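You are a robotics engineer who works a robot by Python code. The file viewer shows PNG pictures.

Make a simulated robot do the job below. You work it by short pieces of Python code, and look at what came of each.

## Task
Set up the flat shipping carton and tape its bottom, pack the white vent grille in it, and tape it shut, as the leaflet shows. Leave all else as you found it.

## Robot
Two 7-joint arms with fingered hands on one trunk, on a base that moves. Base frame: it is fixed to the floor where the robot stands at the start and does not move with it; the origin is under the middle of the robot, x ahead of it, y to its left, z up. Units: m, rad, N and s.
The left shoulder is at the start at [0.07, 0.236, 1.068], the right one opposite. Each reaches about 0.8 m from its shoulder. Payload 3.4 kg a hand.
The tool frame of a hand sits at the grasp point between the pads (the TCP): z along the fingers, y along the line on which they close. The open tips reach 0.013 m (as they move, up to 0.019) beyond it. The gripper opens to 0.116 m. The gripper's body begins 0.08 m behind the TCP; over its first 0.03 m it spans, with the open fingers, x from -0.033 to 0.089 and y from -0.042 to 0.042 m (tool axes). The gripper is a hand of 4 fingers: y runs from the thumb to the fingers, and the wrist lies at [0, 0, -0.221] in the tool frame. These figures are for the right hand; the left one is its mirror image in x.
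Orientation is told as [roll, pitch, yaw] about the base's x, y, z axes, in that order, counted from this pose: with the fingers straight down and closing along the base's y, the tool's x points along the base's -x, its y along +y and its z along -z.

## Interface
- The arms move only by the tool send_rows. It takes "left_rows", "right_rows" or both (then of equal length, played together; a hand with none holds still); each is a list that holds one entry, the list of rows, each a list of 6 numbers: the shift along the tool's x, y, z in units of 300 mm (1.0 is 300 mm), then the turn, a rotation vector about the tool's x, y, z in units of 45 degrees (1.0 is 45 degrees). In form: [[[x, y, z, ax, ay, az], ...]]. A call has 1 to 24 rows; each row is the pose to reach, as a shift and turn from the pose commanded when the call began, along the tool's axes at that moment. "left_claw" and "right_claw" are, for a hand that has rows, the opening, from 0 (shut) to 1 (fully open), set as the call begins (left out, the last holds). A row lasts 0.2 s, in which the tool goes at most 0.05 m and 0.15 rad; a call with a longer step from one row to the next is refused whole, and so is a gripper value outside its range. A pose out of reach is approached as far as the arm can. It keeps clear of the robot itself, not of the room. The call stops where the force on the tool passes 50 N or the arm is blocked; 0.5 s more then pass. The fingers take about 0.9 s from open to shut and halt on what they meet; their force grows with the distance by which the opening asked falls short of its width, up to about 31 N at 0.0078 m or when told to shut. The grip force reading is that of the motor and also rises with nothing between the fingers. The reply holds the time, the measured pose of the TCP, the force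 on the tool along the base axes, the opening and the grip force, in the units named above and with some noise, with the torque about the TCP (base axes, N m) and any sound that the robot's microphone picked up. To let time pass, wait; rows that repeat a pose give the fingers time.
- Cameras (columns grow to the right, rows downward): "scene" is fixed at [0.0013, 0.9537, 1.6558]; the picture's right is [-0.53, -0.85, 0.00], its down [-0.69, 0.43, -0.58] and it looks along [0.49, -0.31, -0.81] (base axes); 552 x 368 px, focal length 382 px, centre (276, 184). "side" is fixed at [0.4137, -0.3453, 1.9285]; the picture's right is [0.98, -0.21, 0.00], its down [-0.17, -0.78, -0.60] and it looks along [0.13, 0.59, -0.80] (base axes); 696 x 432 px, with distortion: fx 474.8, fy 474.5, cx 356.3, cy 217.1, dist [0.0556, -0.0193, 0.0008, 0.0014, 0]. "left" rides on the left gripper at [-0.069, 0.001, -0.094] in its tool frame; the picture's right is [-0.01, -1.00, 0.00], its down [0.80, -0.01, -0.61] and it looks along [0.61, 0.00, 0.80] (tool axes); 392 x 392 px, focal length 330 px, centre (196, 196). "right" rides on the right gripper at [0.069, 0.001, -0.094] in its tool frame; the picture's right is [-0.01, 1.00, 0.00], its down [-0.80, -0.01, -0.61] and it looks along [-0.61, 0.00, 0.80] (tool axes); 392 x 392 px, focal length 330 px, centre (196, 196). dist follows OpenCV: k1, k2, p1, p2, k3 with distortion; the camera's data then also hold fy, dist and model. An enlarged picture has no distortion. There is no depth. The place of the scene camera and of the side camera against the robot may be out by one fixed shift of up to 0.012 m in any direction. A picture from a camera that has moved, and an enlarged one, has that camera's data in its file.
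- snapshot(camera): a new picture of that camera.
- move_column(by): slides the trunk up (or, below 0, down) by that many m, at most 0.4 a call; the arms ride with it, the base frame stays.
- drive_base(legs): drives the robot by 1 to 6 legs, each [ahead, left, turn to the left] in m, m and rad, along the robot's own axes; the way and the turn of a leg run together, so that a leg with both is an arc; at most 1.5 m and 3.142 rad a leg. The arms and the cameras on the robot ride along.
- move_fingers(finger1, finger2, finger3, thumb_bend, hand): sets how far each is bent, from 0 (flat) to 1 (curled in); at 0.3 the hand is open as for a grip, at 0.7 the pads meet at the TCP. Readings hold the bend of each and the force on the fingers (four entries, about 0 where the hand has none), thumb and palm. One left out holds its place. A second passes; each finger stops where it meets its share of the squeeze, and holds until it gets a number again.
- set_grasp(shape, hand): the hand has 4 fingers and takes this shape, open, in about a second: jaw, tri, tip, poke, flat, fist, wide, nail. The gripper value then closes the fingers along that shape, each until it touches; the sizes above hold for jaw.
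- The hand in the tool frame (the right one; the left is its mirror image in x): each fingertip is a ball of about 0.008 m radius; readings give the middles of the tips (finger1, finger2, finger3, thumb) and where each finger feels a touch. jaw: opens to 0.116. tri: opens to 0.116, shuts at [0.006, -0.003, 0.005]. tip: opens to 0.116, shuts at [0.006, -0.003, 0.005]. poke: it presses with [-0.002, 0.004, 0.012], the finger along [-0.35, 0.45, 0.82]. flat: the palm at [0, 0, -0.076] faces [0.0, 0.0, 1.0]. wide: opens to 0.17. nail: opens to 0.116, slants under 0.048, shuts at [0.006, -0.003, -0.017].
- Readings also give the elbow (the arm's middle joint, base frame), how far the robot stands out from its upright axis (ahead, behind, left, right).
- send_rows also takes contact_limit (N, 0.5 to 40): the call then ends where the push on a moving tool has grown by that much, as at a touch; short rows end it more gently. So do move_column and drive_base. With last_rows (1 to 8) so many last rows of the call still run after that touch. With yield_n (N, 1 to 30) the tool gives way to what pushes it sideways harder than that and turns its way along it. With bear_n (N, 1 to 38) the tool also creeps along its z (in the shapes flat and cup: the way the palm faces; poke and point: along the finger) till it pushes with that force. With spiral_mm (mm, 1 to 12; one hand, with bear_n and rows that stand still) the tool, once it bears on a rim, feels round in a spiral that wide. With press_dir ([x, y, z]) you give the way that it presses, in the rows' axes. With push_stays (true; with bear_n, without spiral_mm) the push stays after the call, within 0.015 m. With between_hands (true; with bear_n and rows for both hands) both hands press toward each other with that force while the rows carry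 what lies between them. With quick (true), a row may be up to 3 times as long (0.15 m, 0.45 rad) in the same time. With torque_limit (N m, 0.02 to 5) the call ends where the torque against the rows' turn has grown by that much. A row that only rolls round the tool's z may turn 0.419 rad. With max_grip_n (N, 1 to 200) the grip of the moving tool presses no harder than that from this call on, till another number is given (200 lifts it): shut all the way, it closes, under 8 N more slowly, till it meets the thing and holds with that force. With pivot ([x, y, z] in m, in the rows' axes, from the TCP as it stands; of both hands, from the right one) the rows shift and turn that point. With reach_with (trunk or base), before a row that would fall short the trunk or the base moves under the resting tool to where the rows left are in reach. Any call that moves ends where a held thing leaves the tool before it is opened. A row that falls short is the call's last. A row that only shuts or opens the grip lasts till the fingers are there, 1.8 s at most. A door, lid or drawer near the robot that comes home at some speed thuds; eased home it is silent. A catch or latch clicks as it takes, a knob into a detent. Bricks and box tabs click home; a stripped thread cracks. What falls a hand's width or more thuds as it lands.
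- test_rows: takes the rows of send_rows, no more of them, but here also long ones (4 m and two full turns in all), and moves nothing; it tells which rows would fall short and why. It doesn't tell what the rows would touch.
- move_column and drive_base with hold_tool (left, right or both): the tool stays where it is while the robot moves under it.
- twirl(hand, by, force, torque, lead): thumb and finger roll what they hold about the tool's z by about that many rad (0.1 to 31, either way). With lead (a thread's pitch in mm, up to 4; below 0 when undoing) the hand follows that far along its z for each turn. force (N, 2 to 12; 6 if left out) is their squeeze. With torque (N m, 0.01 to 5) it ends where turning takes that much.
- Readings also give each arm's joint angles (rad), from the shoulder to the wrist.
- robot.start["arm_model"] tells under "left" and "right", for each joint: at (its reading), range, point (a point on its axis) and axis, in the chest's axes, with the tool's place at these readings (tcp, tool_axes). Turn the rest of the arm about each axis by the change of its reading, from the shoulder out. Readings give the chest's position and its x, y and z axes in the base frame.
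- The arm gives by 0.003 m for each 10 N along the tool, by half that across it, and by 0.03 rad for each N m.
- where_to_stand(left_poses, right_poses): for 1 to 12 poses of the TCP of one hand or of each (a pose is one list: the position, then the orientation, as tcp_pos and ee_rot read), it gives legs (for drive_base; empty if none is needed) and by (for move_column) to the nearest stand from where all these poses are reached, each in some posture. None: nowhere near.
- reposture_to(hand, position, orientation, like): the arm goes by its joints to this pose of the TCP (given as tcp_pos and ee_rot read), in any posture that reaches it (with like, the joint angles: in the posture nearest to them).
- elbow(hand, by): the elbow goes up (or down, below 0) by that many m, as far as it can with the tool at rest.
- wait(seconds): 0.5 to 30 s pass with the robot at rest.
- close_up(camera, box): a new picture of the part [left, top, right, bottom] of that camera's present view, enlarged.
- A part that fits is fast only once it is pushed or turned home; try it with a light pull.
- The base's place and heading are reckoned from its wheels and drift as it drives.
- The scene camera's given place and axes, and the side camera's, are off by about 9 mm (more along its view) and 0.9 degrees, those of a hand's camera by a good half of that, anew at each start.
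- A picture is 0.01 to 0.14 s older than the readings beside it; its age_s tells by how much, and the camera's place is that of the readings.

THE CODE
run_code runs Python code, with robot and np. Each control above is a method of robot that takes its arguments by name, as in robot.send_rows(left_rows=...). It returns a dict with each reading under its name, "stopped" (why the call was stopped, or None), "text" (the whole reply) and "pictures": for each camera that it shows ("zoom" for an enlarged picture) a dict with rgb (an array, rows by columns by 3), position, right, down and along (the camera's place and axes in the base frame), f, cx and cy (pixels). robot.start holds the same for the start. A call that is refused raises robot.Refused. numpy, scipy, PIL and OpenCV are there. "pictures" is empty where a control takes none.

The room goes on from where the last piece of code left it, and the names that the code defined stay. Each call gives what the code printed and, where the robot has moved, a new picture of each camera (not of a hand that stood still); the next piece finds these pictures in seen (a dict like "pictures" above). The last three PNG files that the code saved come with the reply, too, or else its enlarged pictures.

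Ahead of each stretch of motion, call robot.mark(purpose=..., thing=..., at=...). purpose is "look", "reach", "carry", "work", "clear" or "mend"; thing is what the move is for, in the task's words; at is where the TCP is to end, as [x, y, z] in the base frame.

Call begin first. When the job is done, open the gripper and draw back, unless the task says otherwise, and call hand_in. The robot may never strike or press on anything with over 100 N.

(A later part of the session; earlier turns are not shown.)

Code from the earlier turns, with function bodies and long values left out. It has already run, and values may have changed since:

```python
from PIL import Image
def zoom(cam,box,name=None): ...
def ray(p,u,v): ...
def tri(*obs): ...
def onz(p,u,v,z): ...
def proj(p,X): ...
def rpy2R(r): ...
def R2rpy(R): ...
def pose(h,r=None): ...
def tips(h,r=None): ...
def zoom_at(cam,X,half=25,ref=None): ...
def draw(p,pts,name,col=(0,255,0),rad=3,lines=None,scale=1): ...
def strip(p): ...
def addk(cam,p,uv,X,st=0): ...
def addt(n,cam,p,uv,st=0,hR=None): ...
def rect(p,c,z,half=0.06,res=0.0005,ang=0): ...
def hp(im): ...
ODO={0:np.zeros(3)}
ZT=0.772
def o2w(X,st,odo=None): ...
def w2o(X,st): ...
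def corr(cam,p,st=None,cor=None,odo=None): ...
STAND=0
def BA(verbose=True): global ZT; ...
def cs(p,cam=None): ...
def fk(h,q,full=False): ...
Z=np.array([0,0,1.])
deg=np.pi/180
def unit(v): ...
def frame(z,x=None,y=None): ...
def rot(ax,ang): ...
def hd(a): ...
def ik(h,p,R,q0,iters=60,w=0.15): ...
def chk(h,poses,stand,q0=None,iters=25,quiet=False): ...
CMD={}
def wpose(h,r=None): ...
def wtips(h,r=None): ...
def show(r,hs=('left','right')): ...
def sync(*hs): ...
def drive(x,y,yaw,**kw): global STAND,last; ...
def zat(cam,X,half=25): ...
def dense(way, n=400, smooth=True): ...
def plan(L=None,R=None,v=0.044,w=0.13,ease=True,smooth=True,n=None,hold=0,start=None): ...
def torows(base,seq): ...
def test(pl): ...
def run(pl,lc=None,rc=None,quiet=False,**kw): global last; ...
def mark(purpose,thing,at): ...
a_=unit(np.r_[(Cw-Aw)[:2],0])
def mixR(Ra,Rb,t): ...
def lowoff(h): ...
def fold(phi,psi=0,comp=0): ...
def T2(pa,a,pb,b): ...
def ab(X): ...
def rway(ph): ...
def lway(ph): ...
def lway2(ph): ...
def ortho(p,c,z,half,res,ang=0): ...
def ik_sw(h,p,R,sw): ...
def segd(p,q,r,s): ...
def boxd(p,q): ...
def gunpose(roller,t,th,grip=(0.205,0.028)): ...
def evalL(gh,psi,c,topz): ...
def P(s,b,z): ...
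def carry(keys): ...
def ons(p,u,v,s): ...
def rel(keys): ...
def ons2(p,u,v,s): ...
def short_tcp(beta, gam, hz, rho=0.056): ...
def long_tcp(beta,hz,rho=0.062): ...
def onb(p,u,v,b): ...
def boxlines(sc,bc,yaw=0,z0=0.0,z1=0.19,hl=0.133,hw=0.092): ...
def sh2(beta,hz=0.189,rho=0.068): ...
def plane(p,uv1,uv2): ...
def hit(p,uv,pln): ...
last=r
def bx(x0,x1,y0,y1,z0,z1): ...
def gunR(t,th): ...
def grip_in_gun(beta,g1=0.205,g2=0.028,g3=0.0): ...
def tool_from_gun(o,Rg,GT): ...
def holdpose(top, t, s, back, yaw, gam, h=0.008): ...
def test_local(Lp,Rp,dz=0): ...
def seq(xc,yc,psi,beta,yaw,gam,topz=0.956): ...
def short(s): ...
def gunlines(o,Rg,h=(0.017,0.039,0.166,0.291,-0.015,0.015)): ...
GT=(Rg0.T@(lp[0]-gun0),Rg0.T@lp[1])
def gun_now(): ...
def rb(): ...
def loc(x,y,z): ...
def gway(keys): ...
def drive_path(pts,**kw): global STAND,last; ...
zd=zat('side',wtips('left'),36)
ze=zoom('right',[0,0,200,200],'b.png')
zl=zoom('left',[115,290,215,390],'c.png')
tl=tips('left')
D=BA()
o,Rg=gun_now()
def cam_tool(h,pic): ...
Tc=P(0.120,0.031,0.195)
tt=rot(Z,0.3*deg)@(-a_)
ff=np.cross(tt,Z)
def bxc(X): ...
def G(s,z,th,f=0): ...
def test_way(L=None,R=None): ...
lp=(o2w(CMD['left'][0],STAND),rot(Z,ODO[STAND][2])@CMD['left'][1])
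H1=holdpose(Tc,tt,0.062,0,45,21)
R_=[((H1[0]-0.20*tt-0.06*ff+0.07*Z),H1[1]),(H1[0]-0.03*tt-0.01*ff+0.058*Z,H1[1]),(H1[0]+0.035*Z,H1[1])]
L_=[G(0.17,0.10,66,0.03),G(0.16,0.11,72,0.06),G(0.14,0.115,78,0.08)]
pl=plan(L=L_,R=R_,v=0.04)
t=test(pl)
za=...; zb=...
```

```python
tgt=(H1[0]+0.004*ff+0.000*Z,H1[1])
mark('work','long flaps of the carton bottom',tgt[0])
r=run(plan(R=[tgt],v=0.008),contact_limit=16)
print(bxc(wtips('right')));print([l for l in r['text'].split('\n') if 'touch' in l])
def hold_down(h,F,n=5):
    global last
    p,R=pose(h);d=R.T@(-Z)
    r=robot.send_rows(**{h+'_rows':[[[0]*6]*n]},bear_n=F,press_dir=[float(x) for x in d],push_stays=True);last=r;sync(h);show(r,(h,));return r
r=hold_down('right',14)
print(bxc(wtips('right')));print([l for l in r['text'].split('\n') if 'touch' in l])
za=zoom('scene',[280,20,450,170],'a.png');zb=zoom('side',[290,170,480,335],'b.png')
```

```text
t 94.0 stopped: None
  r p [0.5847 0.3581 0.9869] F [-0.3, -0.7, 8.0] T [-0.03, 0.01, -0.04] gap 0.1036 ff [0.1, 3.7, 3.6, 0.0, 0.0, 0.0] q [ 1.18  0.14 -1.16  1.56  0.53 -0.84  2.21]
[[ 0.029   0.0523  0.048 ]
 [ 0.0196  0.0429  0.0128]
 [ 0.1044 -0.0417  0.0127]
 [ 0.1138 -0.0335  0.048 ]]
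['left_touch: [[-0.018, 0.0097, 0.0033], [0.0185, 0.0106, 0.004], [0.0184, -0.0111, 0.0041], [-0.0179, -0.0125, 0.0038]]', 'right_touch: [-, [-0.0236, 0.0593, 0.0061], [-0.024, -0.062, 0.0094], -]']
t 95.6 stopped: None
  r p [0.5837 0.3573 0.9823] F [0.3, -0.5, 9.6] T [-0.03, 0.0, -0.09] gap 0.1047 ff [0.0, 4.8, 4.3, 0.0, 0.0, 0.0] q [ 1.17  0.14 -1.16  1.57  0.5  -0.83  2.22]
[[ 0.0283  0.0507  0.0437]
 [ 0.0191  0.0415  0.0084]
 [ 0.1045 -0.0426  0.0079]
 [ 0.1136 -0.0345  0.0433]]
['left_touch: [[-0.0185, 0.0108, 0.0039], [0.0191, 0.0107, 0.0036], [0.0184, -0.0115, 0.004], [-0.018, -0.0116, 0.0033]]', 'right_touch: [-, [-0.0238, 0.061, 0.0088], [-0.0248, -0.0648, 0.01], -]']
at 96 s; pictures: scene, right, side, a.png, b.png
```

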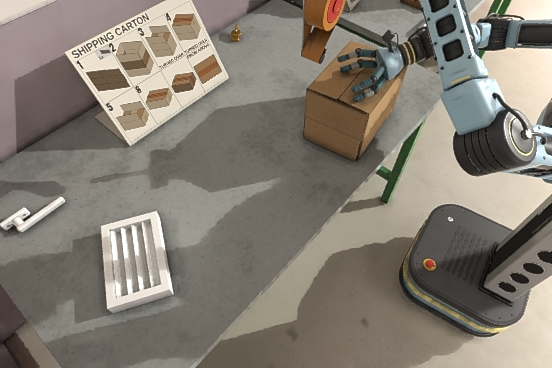

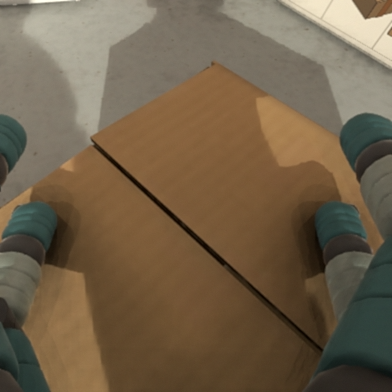

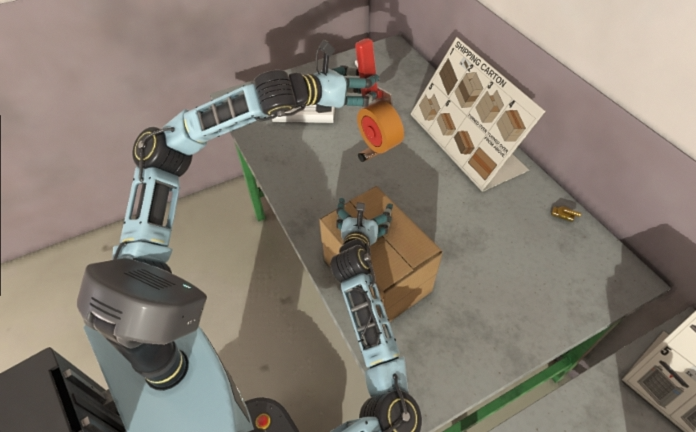

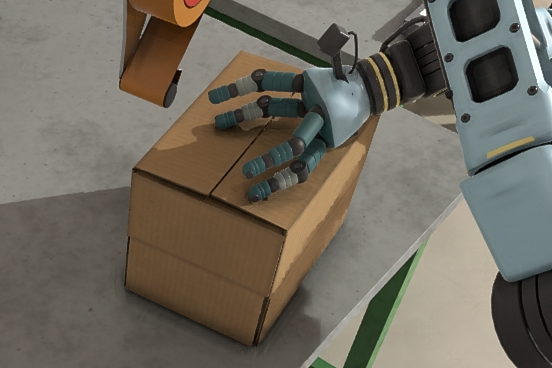

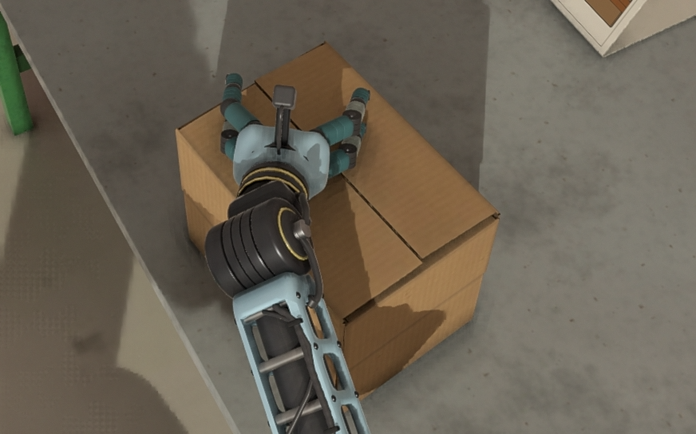

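```python
L_=[G(0.0,0.10,90,0.075),G(-0.12,0.07,97,0.03),G(-0.168,0.015,98,0),G(-0.163,-0.043,98,0)]
pl=plan(L=L_,v=0.036)
t=test(pl)
CT=cam_tool('left',robot.snapshot(camera='left')['pictures']['left'])
def look_nose(name='c.png'):
    z=zoom('left',[105,272,225,392],name);return z
if t['text'].startswith('every'):
    mark('reach','carton bottom seam',G(-0.144,-0.043,98)[0])
    r=run(pl,quiet=True);show(r)
    print('roller',bxc(gun_now()[0]),'right tips',bxc(wtips('right')),r['left_elbow'])
    za=zoom('scene',[280,0,450,170],'a.png');zb=zoom('side',[360,190,500,330],'b.png');zl=look_nose()
```

```text
rows 15 | every row is in reach
left fingertips at the last pose, as now bent (base frame): [[0.7, 0.11, 1.128], [0.687, 0.11, 1.092], [0.7, 0.082, 1.087], [0.712, 0.082, 1.122]]
t 100.0 stopped: None
  l p [0.6955 0.0952 1.1071] F [-0.8, -0.4, -4.3] T [-0.01, 0.01, 0.0] gap 0.0196 ff [26.6, 33.3, 32.2, 0.0, 28.3, 0.0] q [ 2.1  -0.13 -1.77  1.41 -2.28  1.44 -0.03]
  r p [0.5844 0.3568 0.978 ] F [-1.6, 2.8, 11.9] T [0.04, -0.05, -0.17] gap 0.1043 ff [0.1, 7.2, 5.6, 0.0, 0.0, 0.1] q [ 1.16  0.14 -1.16  1.57  0.5  -0.82  2.22]
roller [-0.1653  0.0002 -0.0438] right tips [[ 0.0278  0.0514  0.0392]
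 [ 0.0187  0.0422  0.0039]
 [ 0.1035 -0.0424  0.0037]
 [ 0.1126 -0.0344  0.0392]] [0.3241, 0.242, 1.2072]
at 100 s; pictures: scene, left, side, a.png, b.png, c.png
```

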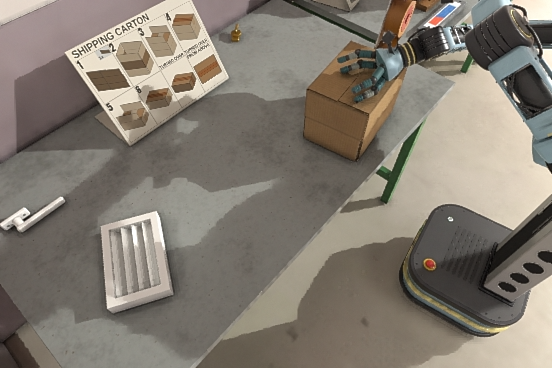

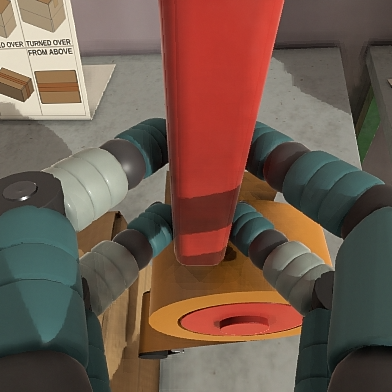

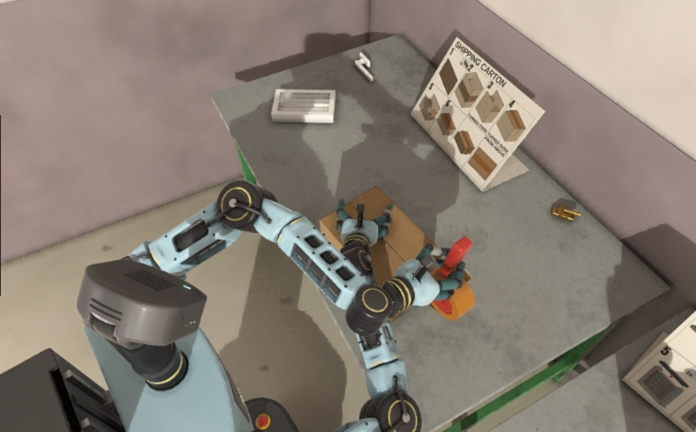

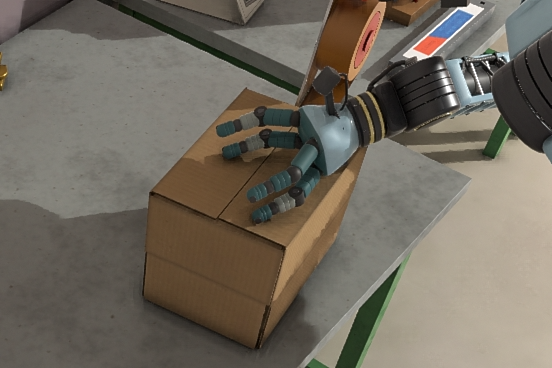

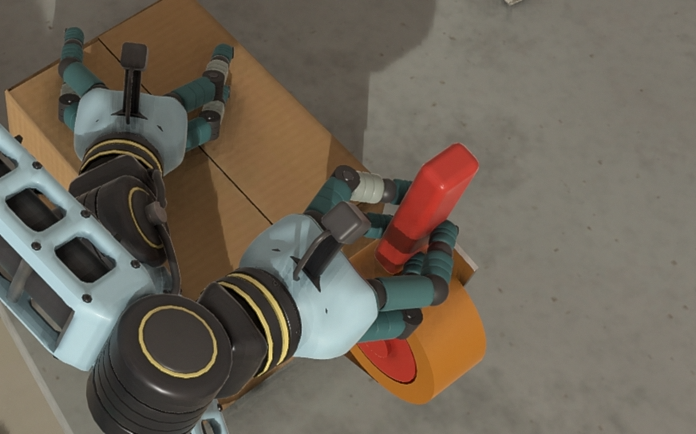

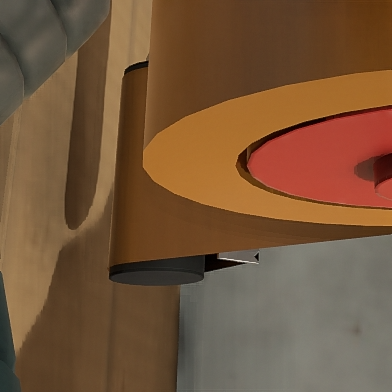

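```python
def roller_px(z,u,v):
    # roller's axis at mid width, in world, from the pixel of its near face
    q=corr('left',z);o,Rg=gun_now();oo,d=ray(q,u,v)
    X=oo+d*((o-oo)@Rg[:,1]+0.001)/(d@Rg[:,1]);g=(X-o)@Rg
    return X-0.0265*Rg[:,2],g
X,g=roller_px(zl,157,277);print(bxc(X),g)
F0=np.array(robot.wait(seconds=0.5)['left_contact_force']);print(F0)
mark('work','tape on the carton bottom',G(-0.138,-0.043,98)[0])
r=run(plan(L=[G(-0.138,-0.043,98)],v=0.006,hold=3),quiet=True);show(r)
def Fb(r): F=np.array(r['left_contact_force']);return np.array([F@tt,F@ff,F[2]+4.5]).round(1)
print('roller by hand',bxc(gun_now()[0]),'F',Fb(r))
zl=look_nose()
```

```text
[-0.1637 -0.0018 -0.0426] [-0.0018  0.001   0.0284]
[-0.8  0.4 -3.8]
t 102.5 stopped: None
  l p [0.6855 0.1176 1.1094] F [0.6, -2.7, -4.9] T [-0.41, -0.2, -0.02] gap 0.0202 ff [28.3, 28.8, 34.5, 0.0, 25.4, 0.1] q [ 2.11 -0.04 -1.77  1.51 -2.29  1.44 -0.01]
  r p [0.5845 0.3568 0.9779] F [-0.1, 3.4, 15.2] T [0.09, -0.01, -0.03] gap 0.1041 ff [0.0, 7.7, 7.1, 0.0, 0.1, 0.0] q [ 1.16  0.14 -1.16  1.56  0.5  -0.82  2.22]
roller by hand [-0.1428 -0.0001 -0.0421] F [-2.7 -0.5 -0.4]
at 103 s; pictures: scene, left, side, c.png
```

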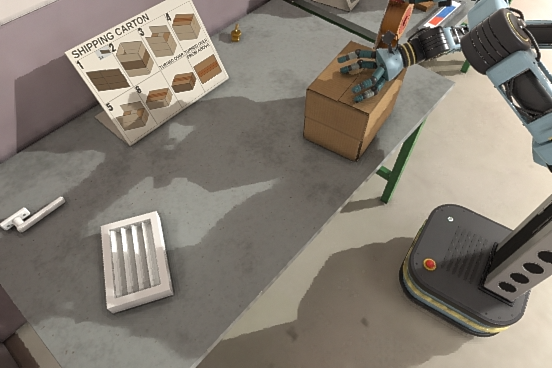

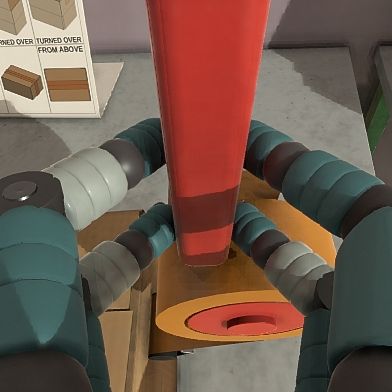

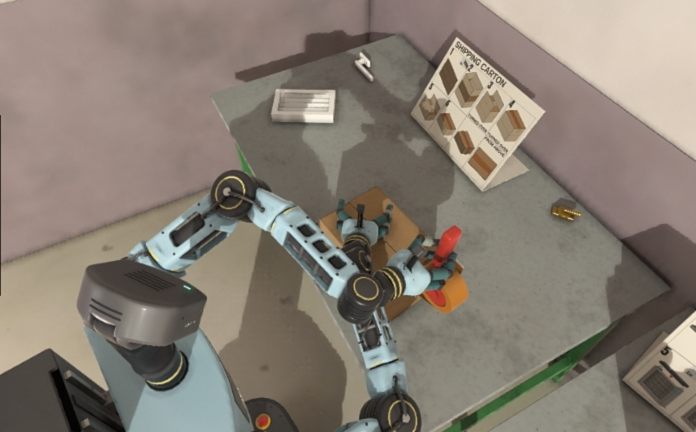

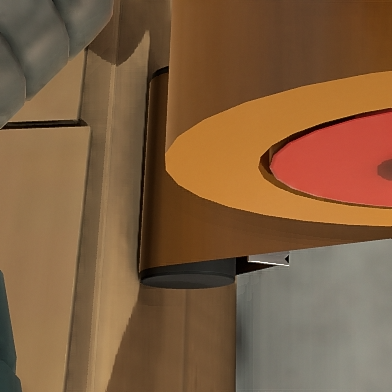

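```python
X,g=roller_px(zl,187,281);print(bxc(X),g)
pl=plan(L=[G(-0.128,-0.043,98)],v=0.005,ease=False,hold=1)
p2=plan(L=[G(-0.128,-0.020,98)],v=0.006,hold=3,start={'left':pl['left'][-1]})
pl['left']+=p2['left']
mark('work','tape on the carton bottom',G(-0.128,-0.02,98)[0])
r=run(pl,quiet=True);show(r)
print('roller by hand',bxc(gun_now()[0]),'F',Fb(r))
zl=look_nose()
zr=robot.snapshot(camera='right')['pictures']['right'];Image.fromarray(zr['rgb']).save('b.png')
```

```text
[-0.1482 -0.0029 -0.0418] [0.0053 0.001  0.0293]
t 105.0 stopped: None
  l p [0.6793 0.1258 1.1325] F [1.7, -3.8, -5.1] T [-0.66, -0.29, 0.05] gap 0.0193 ff [29.8, 27.3, 37.0, 0.1, 24.3, 0.1] q [ 2.14  0.01 -1.74  1.53 -2.26  1.44 -0.04]
  r p [0.5843 0.3568 0.9779] F [-1.3, 3.7, 13.9] T [0.1, -0.06, 0.01] gap 0.1035 ff [0.0, 7.9, 6.5, 0.0, 0.1, 0.0] q [ 1.16  0.14 -1.16  1.56  0.49 -0.82  2.22]
roller by hand [-0.1347 -0.003  -0.0195] F [-4.2  0.  -0.6]
at 105 s; pictures: scene, left, side, c.png, b.png
```

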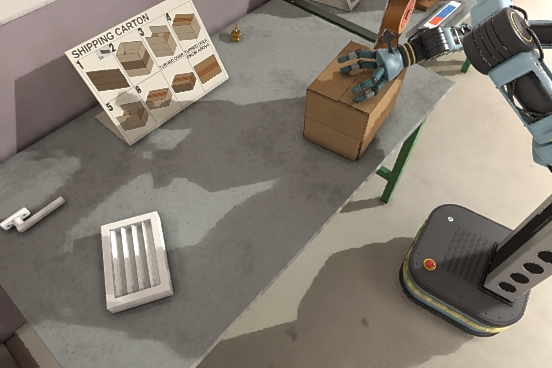

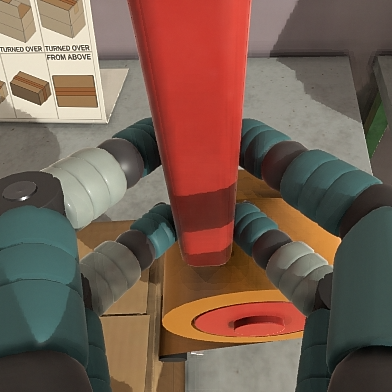

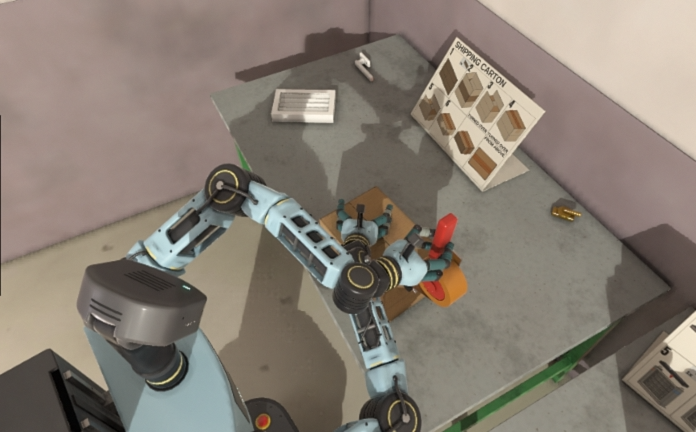

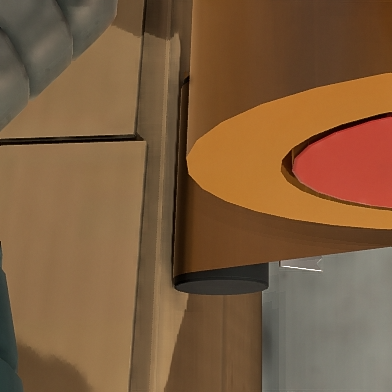

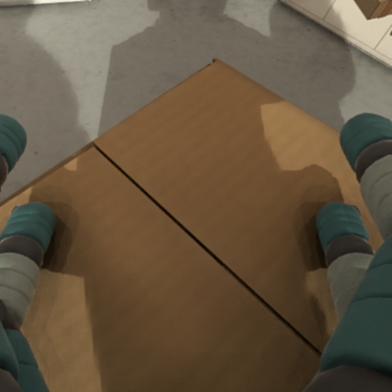

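```python
X,g=roller_px(zl,221,286);print(bxc(X),g)
q=corr('left',zl);print('seam end',bxc(onz(q,138,139,Tc[2]-0.003)),bxc(onz(q,5,143,Tc[2]-0.003)))
q=corr('right',zr);print('seam left end',bxc(onz(q,95,145,Tc[2]-0.003)),bxc(onz(q,318,350,Tc[2]-0.003)))
L_=[G(-0.130,-0.006,98,0.002),G(-0.131,0.002,97,0.002),G(-0.128,0.006,96,0.002),G(-0.118,0.0065,94,0.002),G(-0.102,0.0065,91,0.002)]
mark('work','tape on the carton bottom',L_[-1][0])
r=run(plan(L=L_,v=0.007,hold=2),quiet=True);show(r)
print('roller by hand',bxc(gun_now()[0]),'F',Fb(r))
zl=look_nose();zb=zoom('side',[360,190,500,330],'b.png')
```

```text
[-0.1486 -0.0075 -0.0202] [0.0138 0.001  0.0311]
seam end [-0.1289 -0.0025 -0.003 ] [-0.0941 -0.0025 -0.003 ]
seam left end [ 0.1287  0.0006 -0.003 ] [-0.0019  0.0009 -0.003 ]
t 109.1 stopped: None
  l p [0.6598 0.1746 1.1655] F [0.6, -0.4, 1.6] T [0.23, 0.01, 0.04] gap 0.0193 ff [26.0, 33.2, 29.4, 0.0, 30.1, 0.0] q [ 2.19  0.22 -1.7   1.67 -2.23  1.4  -0.03]
  r p [0.5841 0.3566 0.9779] F [-0.9, 2.7, 14.0] T [0.06, -0.03, 0.0] gap 0.104 ff [0.0, 6.9, 7.0, 0.1, 0.0, 0.0] q [ 1.16  0.14 -1.16  1.56  0.5  -0.82  2.22]
roller by hand [-0.1019 -0.0006  0.0093] F [-0.6  0.4  6.1]
at 109 s; pictures: scene, left, side, c.png, b.png
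```

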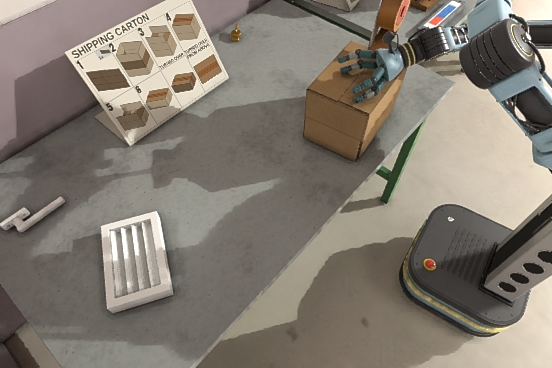

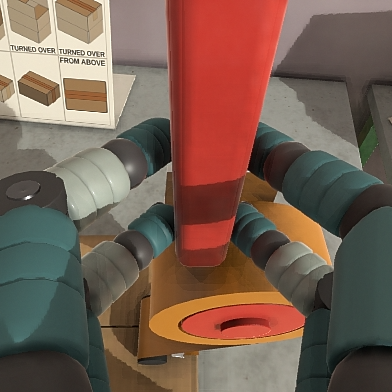

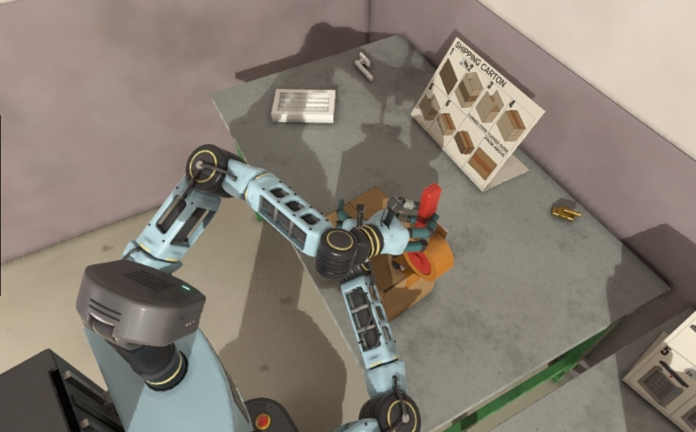

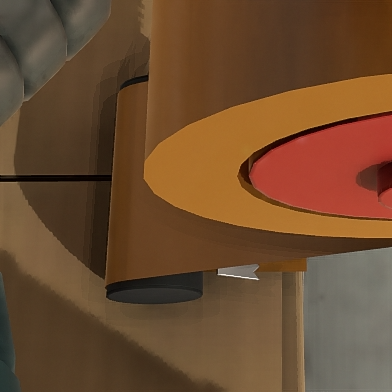

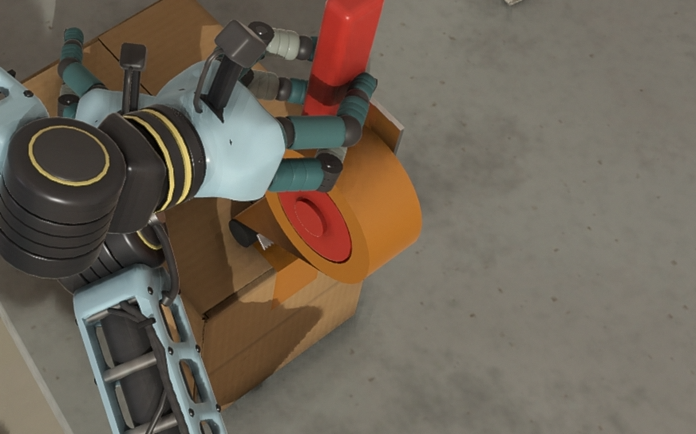

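```python
X,g=roller_px(zl,154,294);print(bxc(X),g)
L_=[G(-0.070,0.0058,89,0.005)]
mark('work','tape on the carton bottom',L_[-1][0])
r=run(plan(L=L_,v=0.009,hold=2),quiet=True);show(r)
print('roller by hand',bxc(gun_now()[0]),'F',Fb(r))
zl=look_nose();zb=zoom('side',[360,190,500,330],'b.png')
H2=holdpose(Tc,tt,0.03,0.074,0,21,h=0.004)
rp=wpose('right')
R_=[(rp[0]+0.012*Z,rp[1]),(rp[0]*0.45+H2[0]*0.55+0.016*Z,mixR(rp[1],H2[1],0.55)),(H2[0]+0.010*Z,H2[1]),(H2[0]+0.002*Z,H2[1])]
pl=plan(R=R_,v=0.02,w=0.11);test(pl)
```

```text
[-0.0997 -0.0061  0.0103] [-0.0022  0.001   0.0321]
t 111.3 stopped: None
  l p [0.6474 0.2115 1.1661] F [0.1, -1.0, 5.7] T [0.13, 0.02, -0.01] gap 0.0193 ff [26.7, 32.3, 29.9, 0.0, 30.4, 0.0] q [ 2.18  0.36 -1.7   1.78 -2.26  1.36 -0.03]
  r p [0.584  0.3567 0.9778] F [0.7, 2.2, 13.6] T [0.06, 0.03, 0.07] gap 0.1038 ff [0.1, 6.6, 7.1, 0.1, 0.0, 0.0] q [ 1.16  0.14 -1.16  1.56  0.5  -0.81  2.22]
roller by hand [-0.0707  0.0039  0.0088] F [-1.  -0.3 10.2]
rows 9 | every row is in reach
right fingertips at the last pose, as now bent (base frame): [[0.568, 0.245, 0.988], [0.556, 0.239, 0.952], [0.508, 0.349, 0.951], [0.52, 0.355, 0.986]]
at 111 s; pictures: scene, left, side, c.png, b.png
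```

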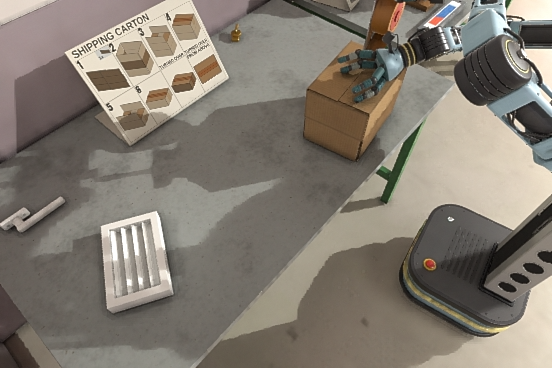

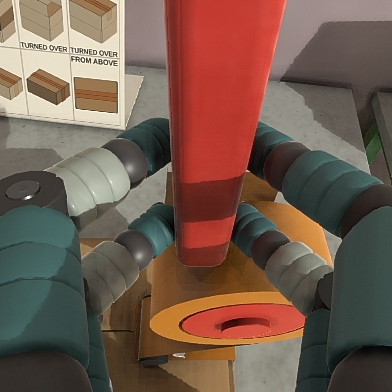

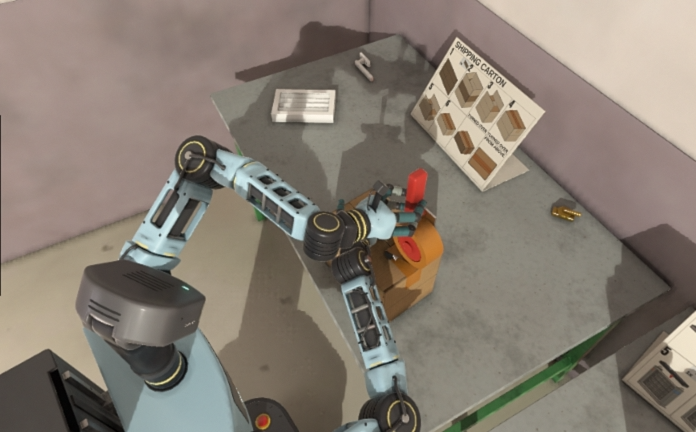

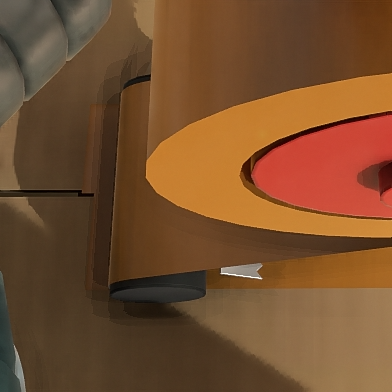

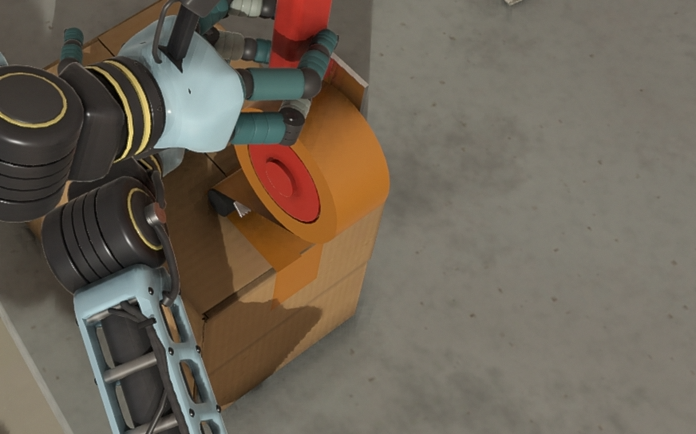

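```python
X,g=roller_px(zl,158,294);print(bxc(X),g)
mark('work','hold the carton',H2[0])
r=run(pl,quiet=True)
r=hold_down('right',12,4);show(r,('left',))
print(bxc(wtips('right')),Fb(r))
za=zoom('scene',[280,0,450,170],'a.png');zb=zoom('side',[310,170,480,330],'b.png');zl=look_nose()
```

```text
[-0.0693 -0.001   0.0097] [-0.0014  0.001   0.0313]
t 114.7 stopped: None
  r p [0.5307 0.2985 0.9796] F [0.5, 0.0, 11.9] T [0.04, 0.0, 0.22] gap 0.1037 ff [0.0, 5.9, 6.6, 0.1, 0.0, 0.0] q [ 1.04 -0.23 -1.25  1.61 -0.23 -1.77  2.77]
t 114.7 stopped: None
  l p [0.6477 0.2119 1.1656] F [-0.9, -1.6, 5.0] T [0.18, 0.07, 0.04] gap 0.0193 ff [26.4, 32.6, 29.7, 0.0, 30.4, 0.0] q [ 2.18  0.36 -1.7   1.78 -2.26  1.36 -0.03]
[[-0.0291 -0.0603  0.0408]
 [-0.0293 -0.0727  0.0058]
 [ 0.0917 -0.0748  0.0057]
 [ 0.0915 -0.061   0.0406]] [-1.1 -1.5  9.5]
at 115 s; pictures: scene, right, side, a.png, b.png, c.png
```

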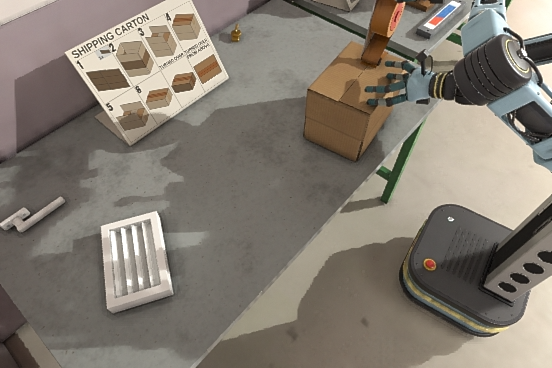

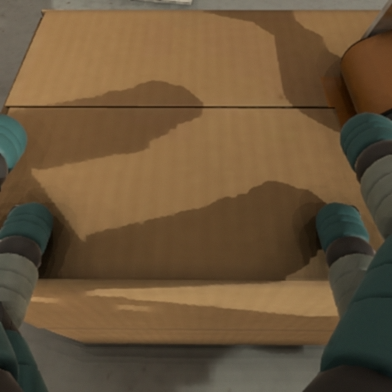

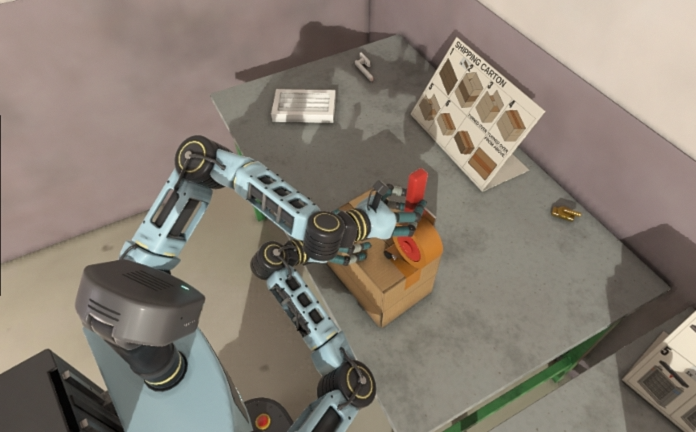

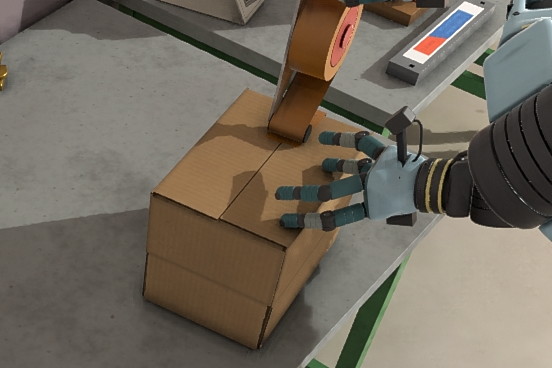

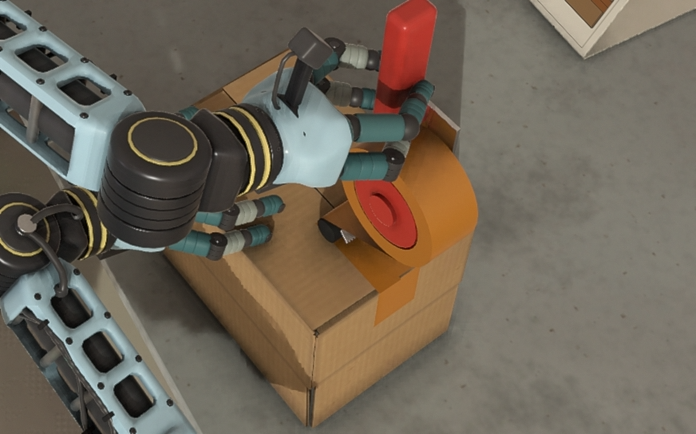

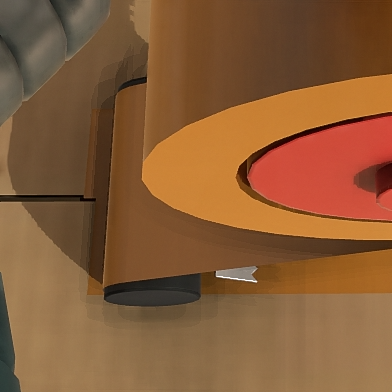

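```python
L_=[G(-0.02,0.0066,84,0.005),G(0.04,0.0062,70,0.005),G(0.09,0.005,54,0.005),G(0.118,0.003,44,0.005)]
L2=[G(0.133,0.001,37,0.004),G(0.137,-0.010,33,0.004),G(0.134,-0.022,32,0.004),G(0.133,-0.042,32,0.004)]
print(test_way(L_+L2+[G(0.14,-0.045,50,0.004),G(0.15,-0.045,70,0.004),G(0.19,-0.03,75,0.004)]))
mark('work','tape on the carton bottom',L_[-1][0])
r=run(plan(L=L_,v=0.018,hold=2),quiet=True);show(r)
print('roller by hand',bxc(gun_now()[0]),'F',Fb(r))
za=zoom('scene',[280,20,430,170],'a.png');zb=zoom('side',[310,170,480,330],'b.png');zl=look_nose()
```

```text
every row is in reach
t 119.8 stopped: None
  l p [0.5099 0.524  1.1212] F [-0.4, 0.0, 1.1] T [-0.4, -0.16, 0.01] gap 0.0191 ff [32.1, 27.6, 33.4, 0.1, 27.1, 0.0] q [ 1.93  1.55 -1.63  2.   -1.9   0.53 -0.27]
  r p [0.5307 0.2988 0.9796] F [0.5, -0.1, 12.8] T [0.13, 0.08, 0.28] gap 0.1037 ff [0.0, 5.2, 7.5, 0.0, 0.0, 0.0] q [ 1.04 -0.22 -1.25  1.61 -0.23 -1.77  2.77]
roller by hand [0.1176 0.0034 0.0072] F [ 0.2 -0.4  5.6]
at 120 s; pictures: scene, left, side, a.png, b.png, c.png
```

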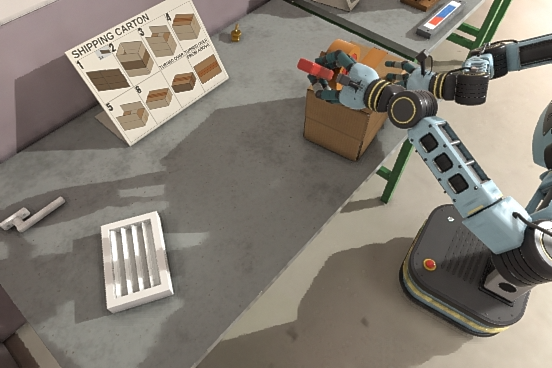

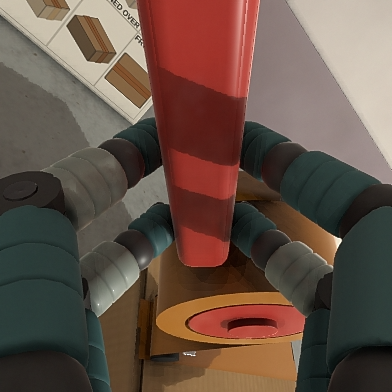

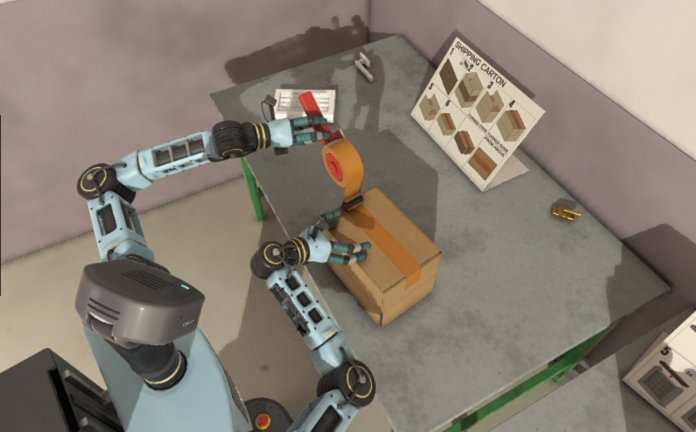

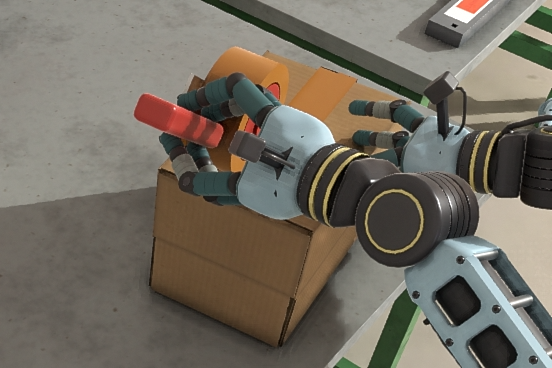

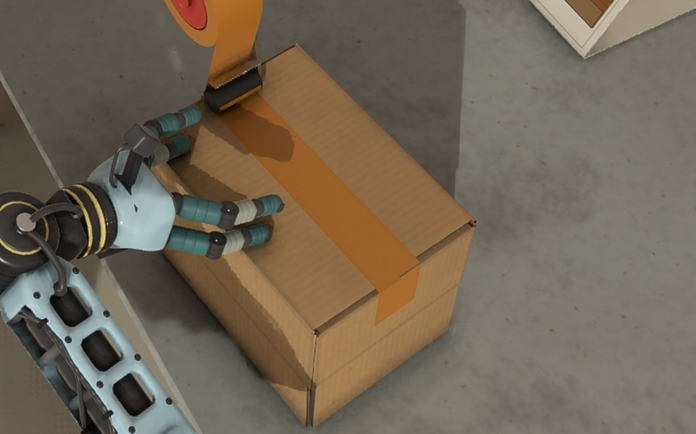

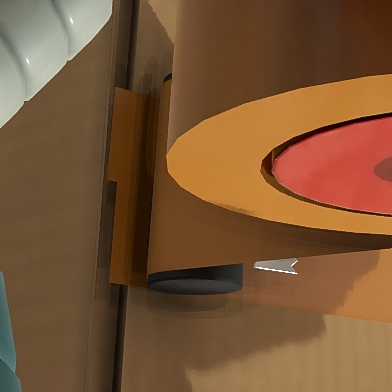

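```python
X,g=roller_px(zl,196,283);print(bxc(X),g)
L2=[G(0.132,0.000,38,0.005),G(0.138,-0.010,34,0.005),G(0.136,-0.022,32,0.005),G(0.134,-0.038,32,0.005)]
mark('work','tape on the carton bottom',L2[-1][0])
r=run(plan(L=L2,v=0.008,hold=2),quiet=True);show(r)
print('roller by hand',bxc(gun_now()[0]),'F',Fb(r))
za=zoom('scene',[280,50,400,170],'a.png');zb=zoom('side',[290,150,420,260],'b.png');zl=look_nose()
```

```text
[ 0.1123 -0.0002  0.0142] [0.0087 0.001  0.0301]
t 122.8 stopped: None
  l p [0.4919 0.5642 1.0507] F [-0.2, 1.3, 7.7] T [-1.48, -0.51, -0.05] gap 0.0193 ff [38.6, 24.0, 43.6, 0.0, 25.4, 0.0] q [ 1.78  1.65 -1.73  1.92 -1.57  0.19 -0.49]
  r p [0.5308 0.2988 0.9797] F [0.1, -0.2, 12.4] T [0.11, 0.01, 0.13] gap 0.1042 ff [0.0, 5.3, 6.9, 0.0, 0.0, 0.1] q [ 1.04 -0.22 -1.25  1.61 -0.23 -1.77  2.77]
roller by hand [ 0.1265  0.0041 -0.0272] F [ 1.3  0.3 12.2]
at 123 s; pictures: scene, left, side, a.png, b.png, c.png
```

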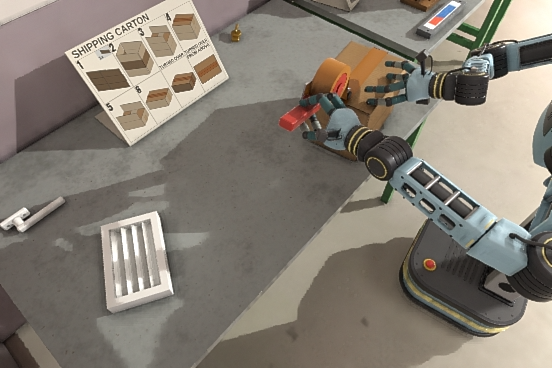

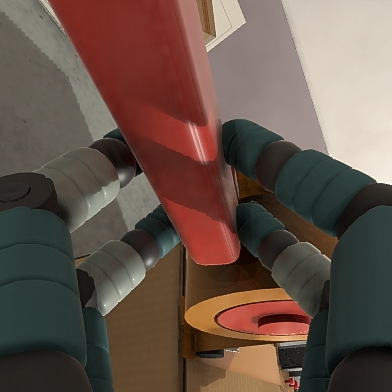

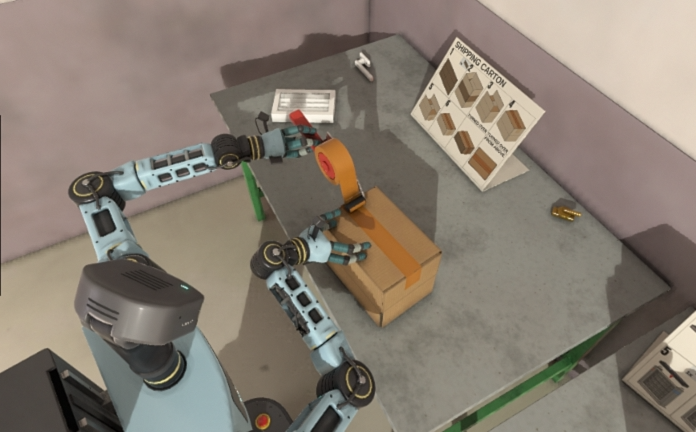

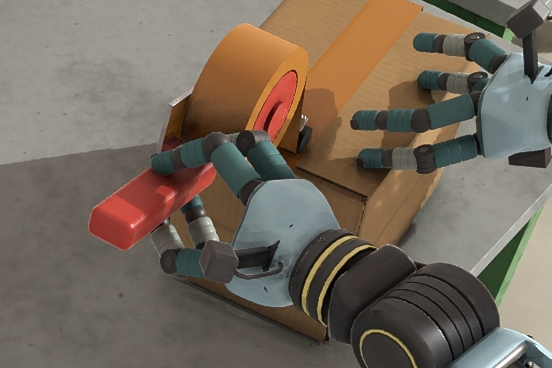

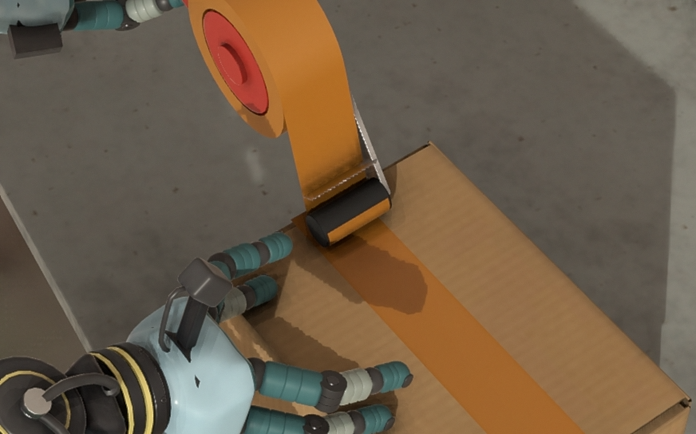

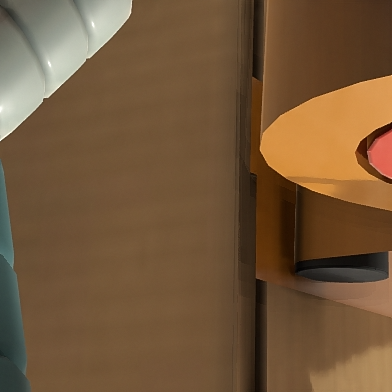

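```python
X,g=roller_px(zl,343,270);print(bxc(X),g)
L2=[G(0.132,-0.015,33,0.005),G(0.126,0.004,35,0.005)]
mark('mend','tape on the carton bottom',L2[-1][0])
r=run(plan(L=L2,v=0.01,hold=2),quiet=True);show(r)
print('roller by hand',bxc(gun_now()[0]),'F',Fb(r))
print([l for l in r['text'].split('\n') if 'touch' in l])
za=zoom('scene',[280,50,400,170],'a.png');zb=zoom('side',[290,150,420,260],'b.png');zl=look_nose()
```

```text
[0.1054 0.005  0.0125] [0.0449 0.001  0.0255]
t 124.7 stopped: None
  l p [0.4989 0.5529 1.0979] F [-0.3, 0.6, -3.4] T [0.17, 0.09, 0.03] gap 0.0187 ff [29.2, 31.2, 27.8, 0.0, 29.7, 0.1] q [ 1.83  1.61 -1.62  1.95 -1.73  0.39 -0.37]
  r p [0.5305 0.3005 0.979 ] F [-0.3, 0.3, 12.2] T [0.1, 0.06, 0.14] gap 0.1036 ff [0.1, 5.4, 7.2, 0.0, 0.0, 0.1] q [ 1.04 -0.23 -1.25  1.61 -0.23 -1.77  2.77]
roller by hand [0.1281 0.006  0.0025] F [ 0.7 -0.   1.1]
['left_touch: [[-0.019, 0.0119, 0.004], [0.0182, 0.0092, 0.0035], [0.0193, -0.0122, 0.0039], [-0.0179, -0.0099, 0.0045]]', 'right_touch: [-, [-0.0239, 0.0646, 0.011], [-0.0235, -0.0647, 0.0102], -]']
at 125 s; pictures: scene, left, side, a.png, b.png, c.png
```

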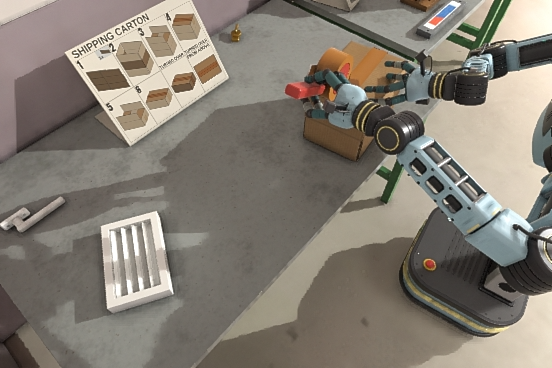

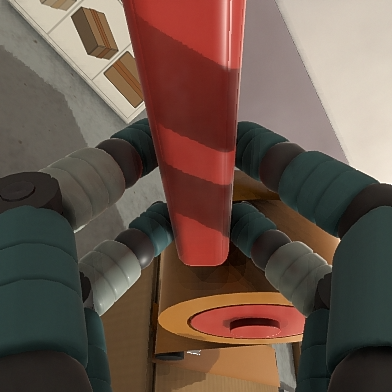

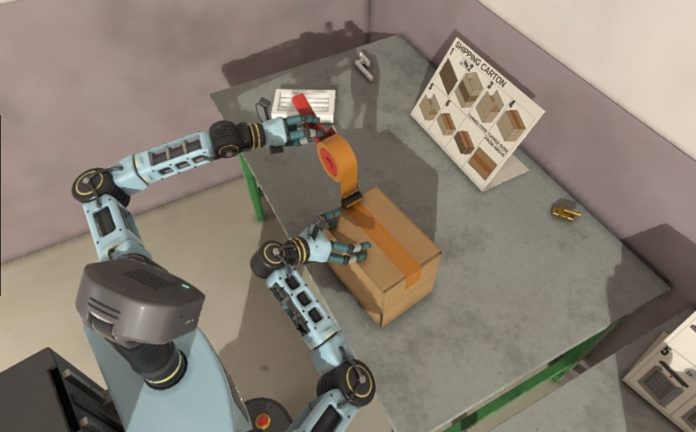

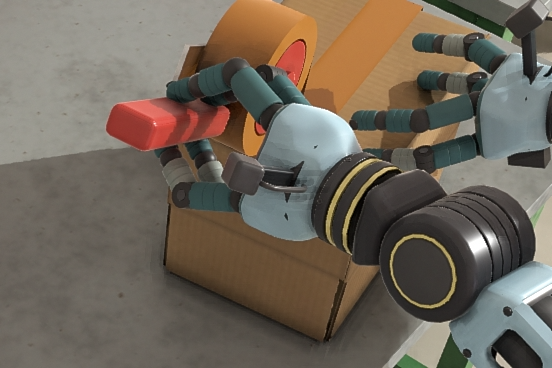

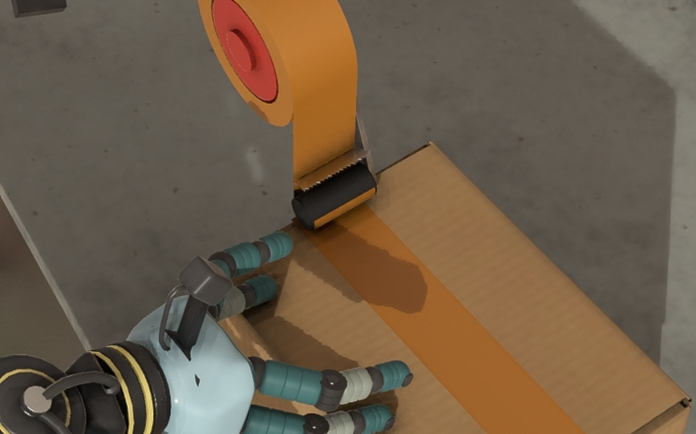

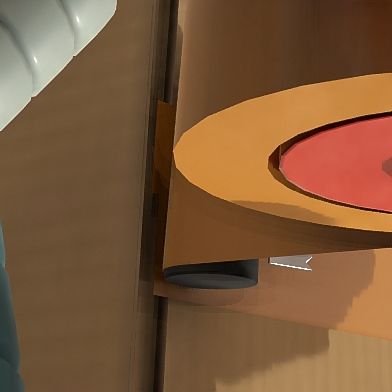

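```python
X,g=roller_px(zl,210,276);print(bxc(X),g)
def Gr(s,z,th,f=0.005,g=0.012): return G(s+g*np.sin(th*deg),z-g*np.cos(th*deg),th,f)
L2=[Gr(0.134,0.007,34),Gr(0.146,0.002,33),Gr(0.147,-0.008,33),Gr(0.140,-0.014,33)]
mark('work','tape on the carton bottom',L2[-1][0])
r=run(plan(L=L2,v=0.007,hold=2),quiet=True);show(r)
print('roller by hand',bxc(gun_now()[0]),'F',Fb(r))
za=zoom('scene',[280,50,400,170],'a.png');zb=zoom('side',[290,150,420,260],'b.png');zl=look_nose()
```

```text
[0.1219 0.0054 0.013 ] [0.0121 0.001  0.0271]
t 127.9 stopped: None
  l p [0.4881 0.5733 1.0668] F [0.7, -0.2, -4.0] T [0.36, 0.15, -0.01] gap 0.0194 ff [29.1, 32.1, 27.5, 0.0, 30.1, 0.0] q [ 1.76  1.65 -1.66  1.91 -1.5   0.27 -0.6 ]
  r p [0.5304 0.3007 0.9792] F [0.1, 0.9, 12.0] T [0.09, 0.03, -0.08] gap 0.1039 ff [0.0, 5.4, 6.6, 0.1, 0.0, 0.0] q [ 1.04 -0.23 -1.25  1.61 -0.24 -1.77  2.77]
roller by hand [ 0.1451  0.0037 -0.0219] F [-0.5  0.6  0.5]
at 128 s; pictures: scene, left, side, a.png, b.png, c.png
```

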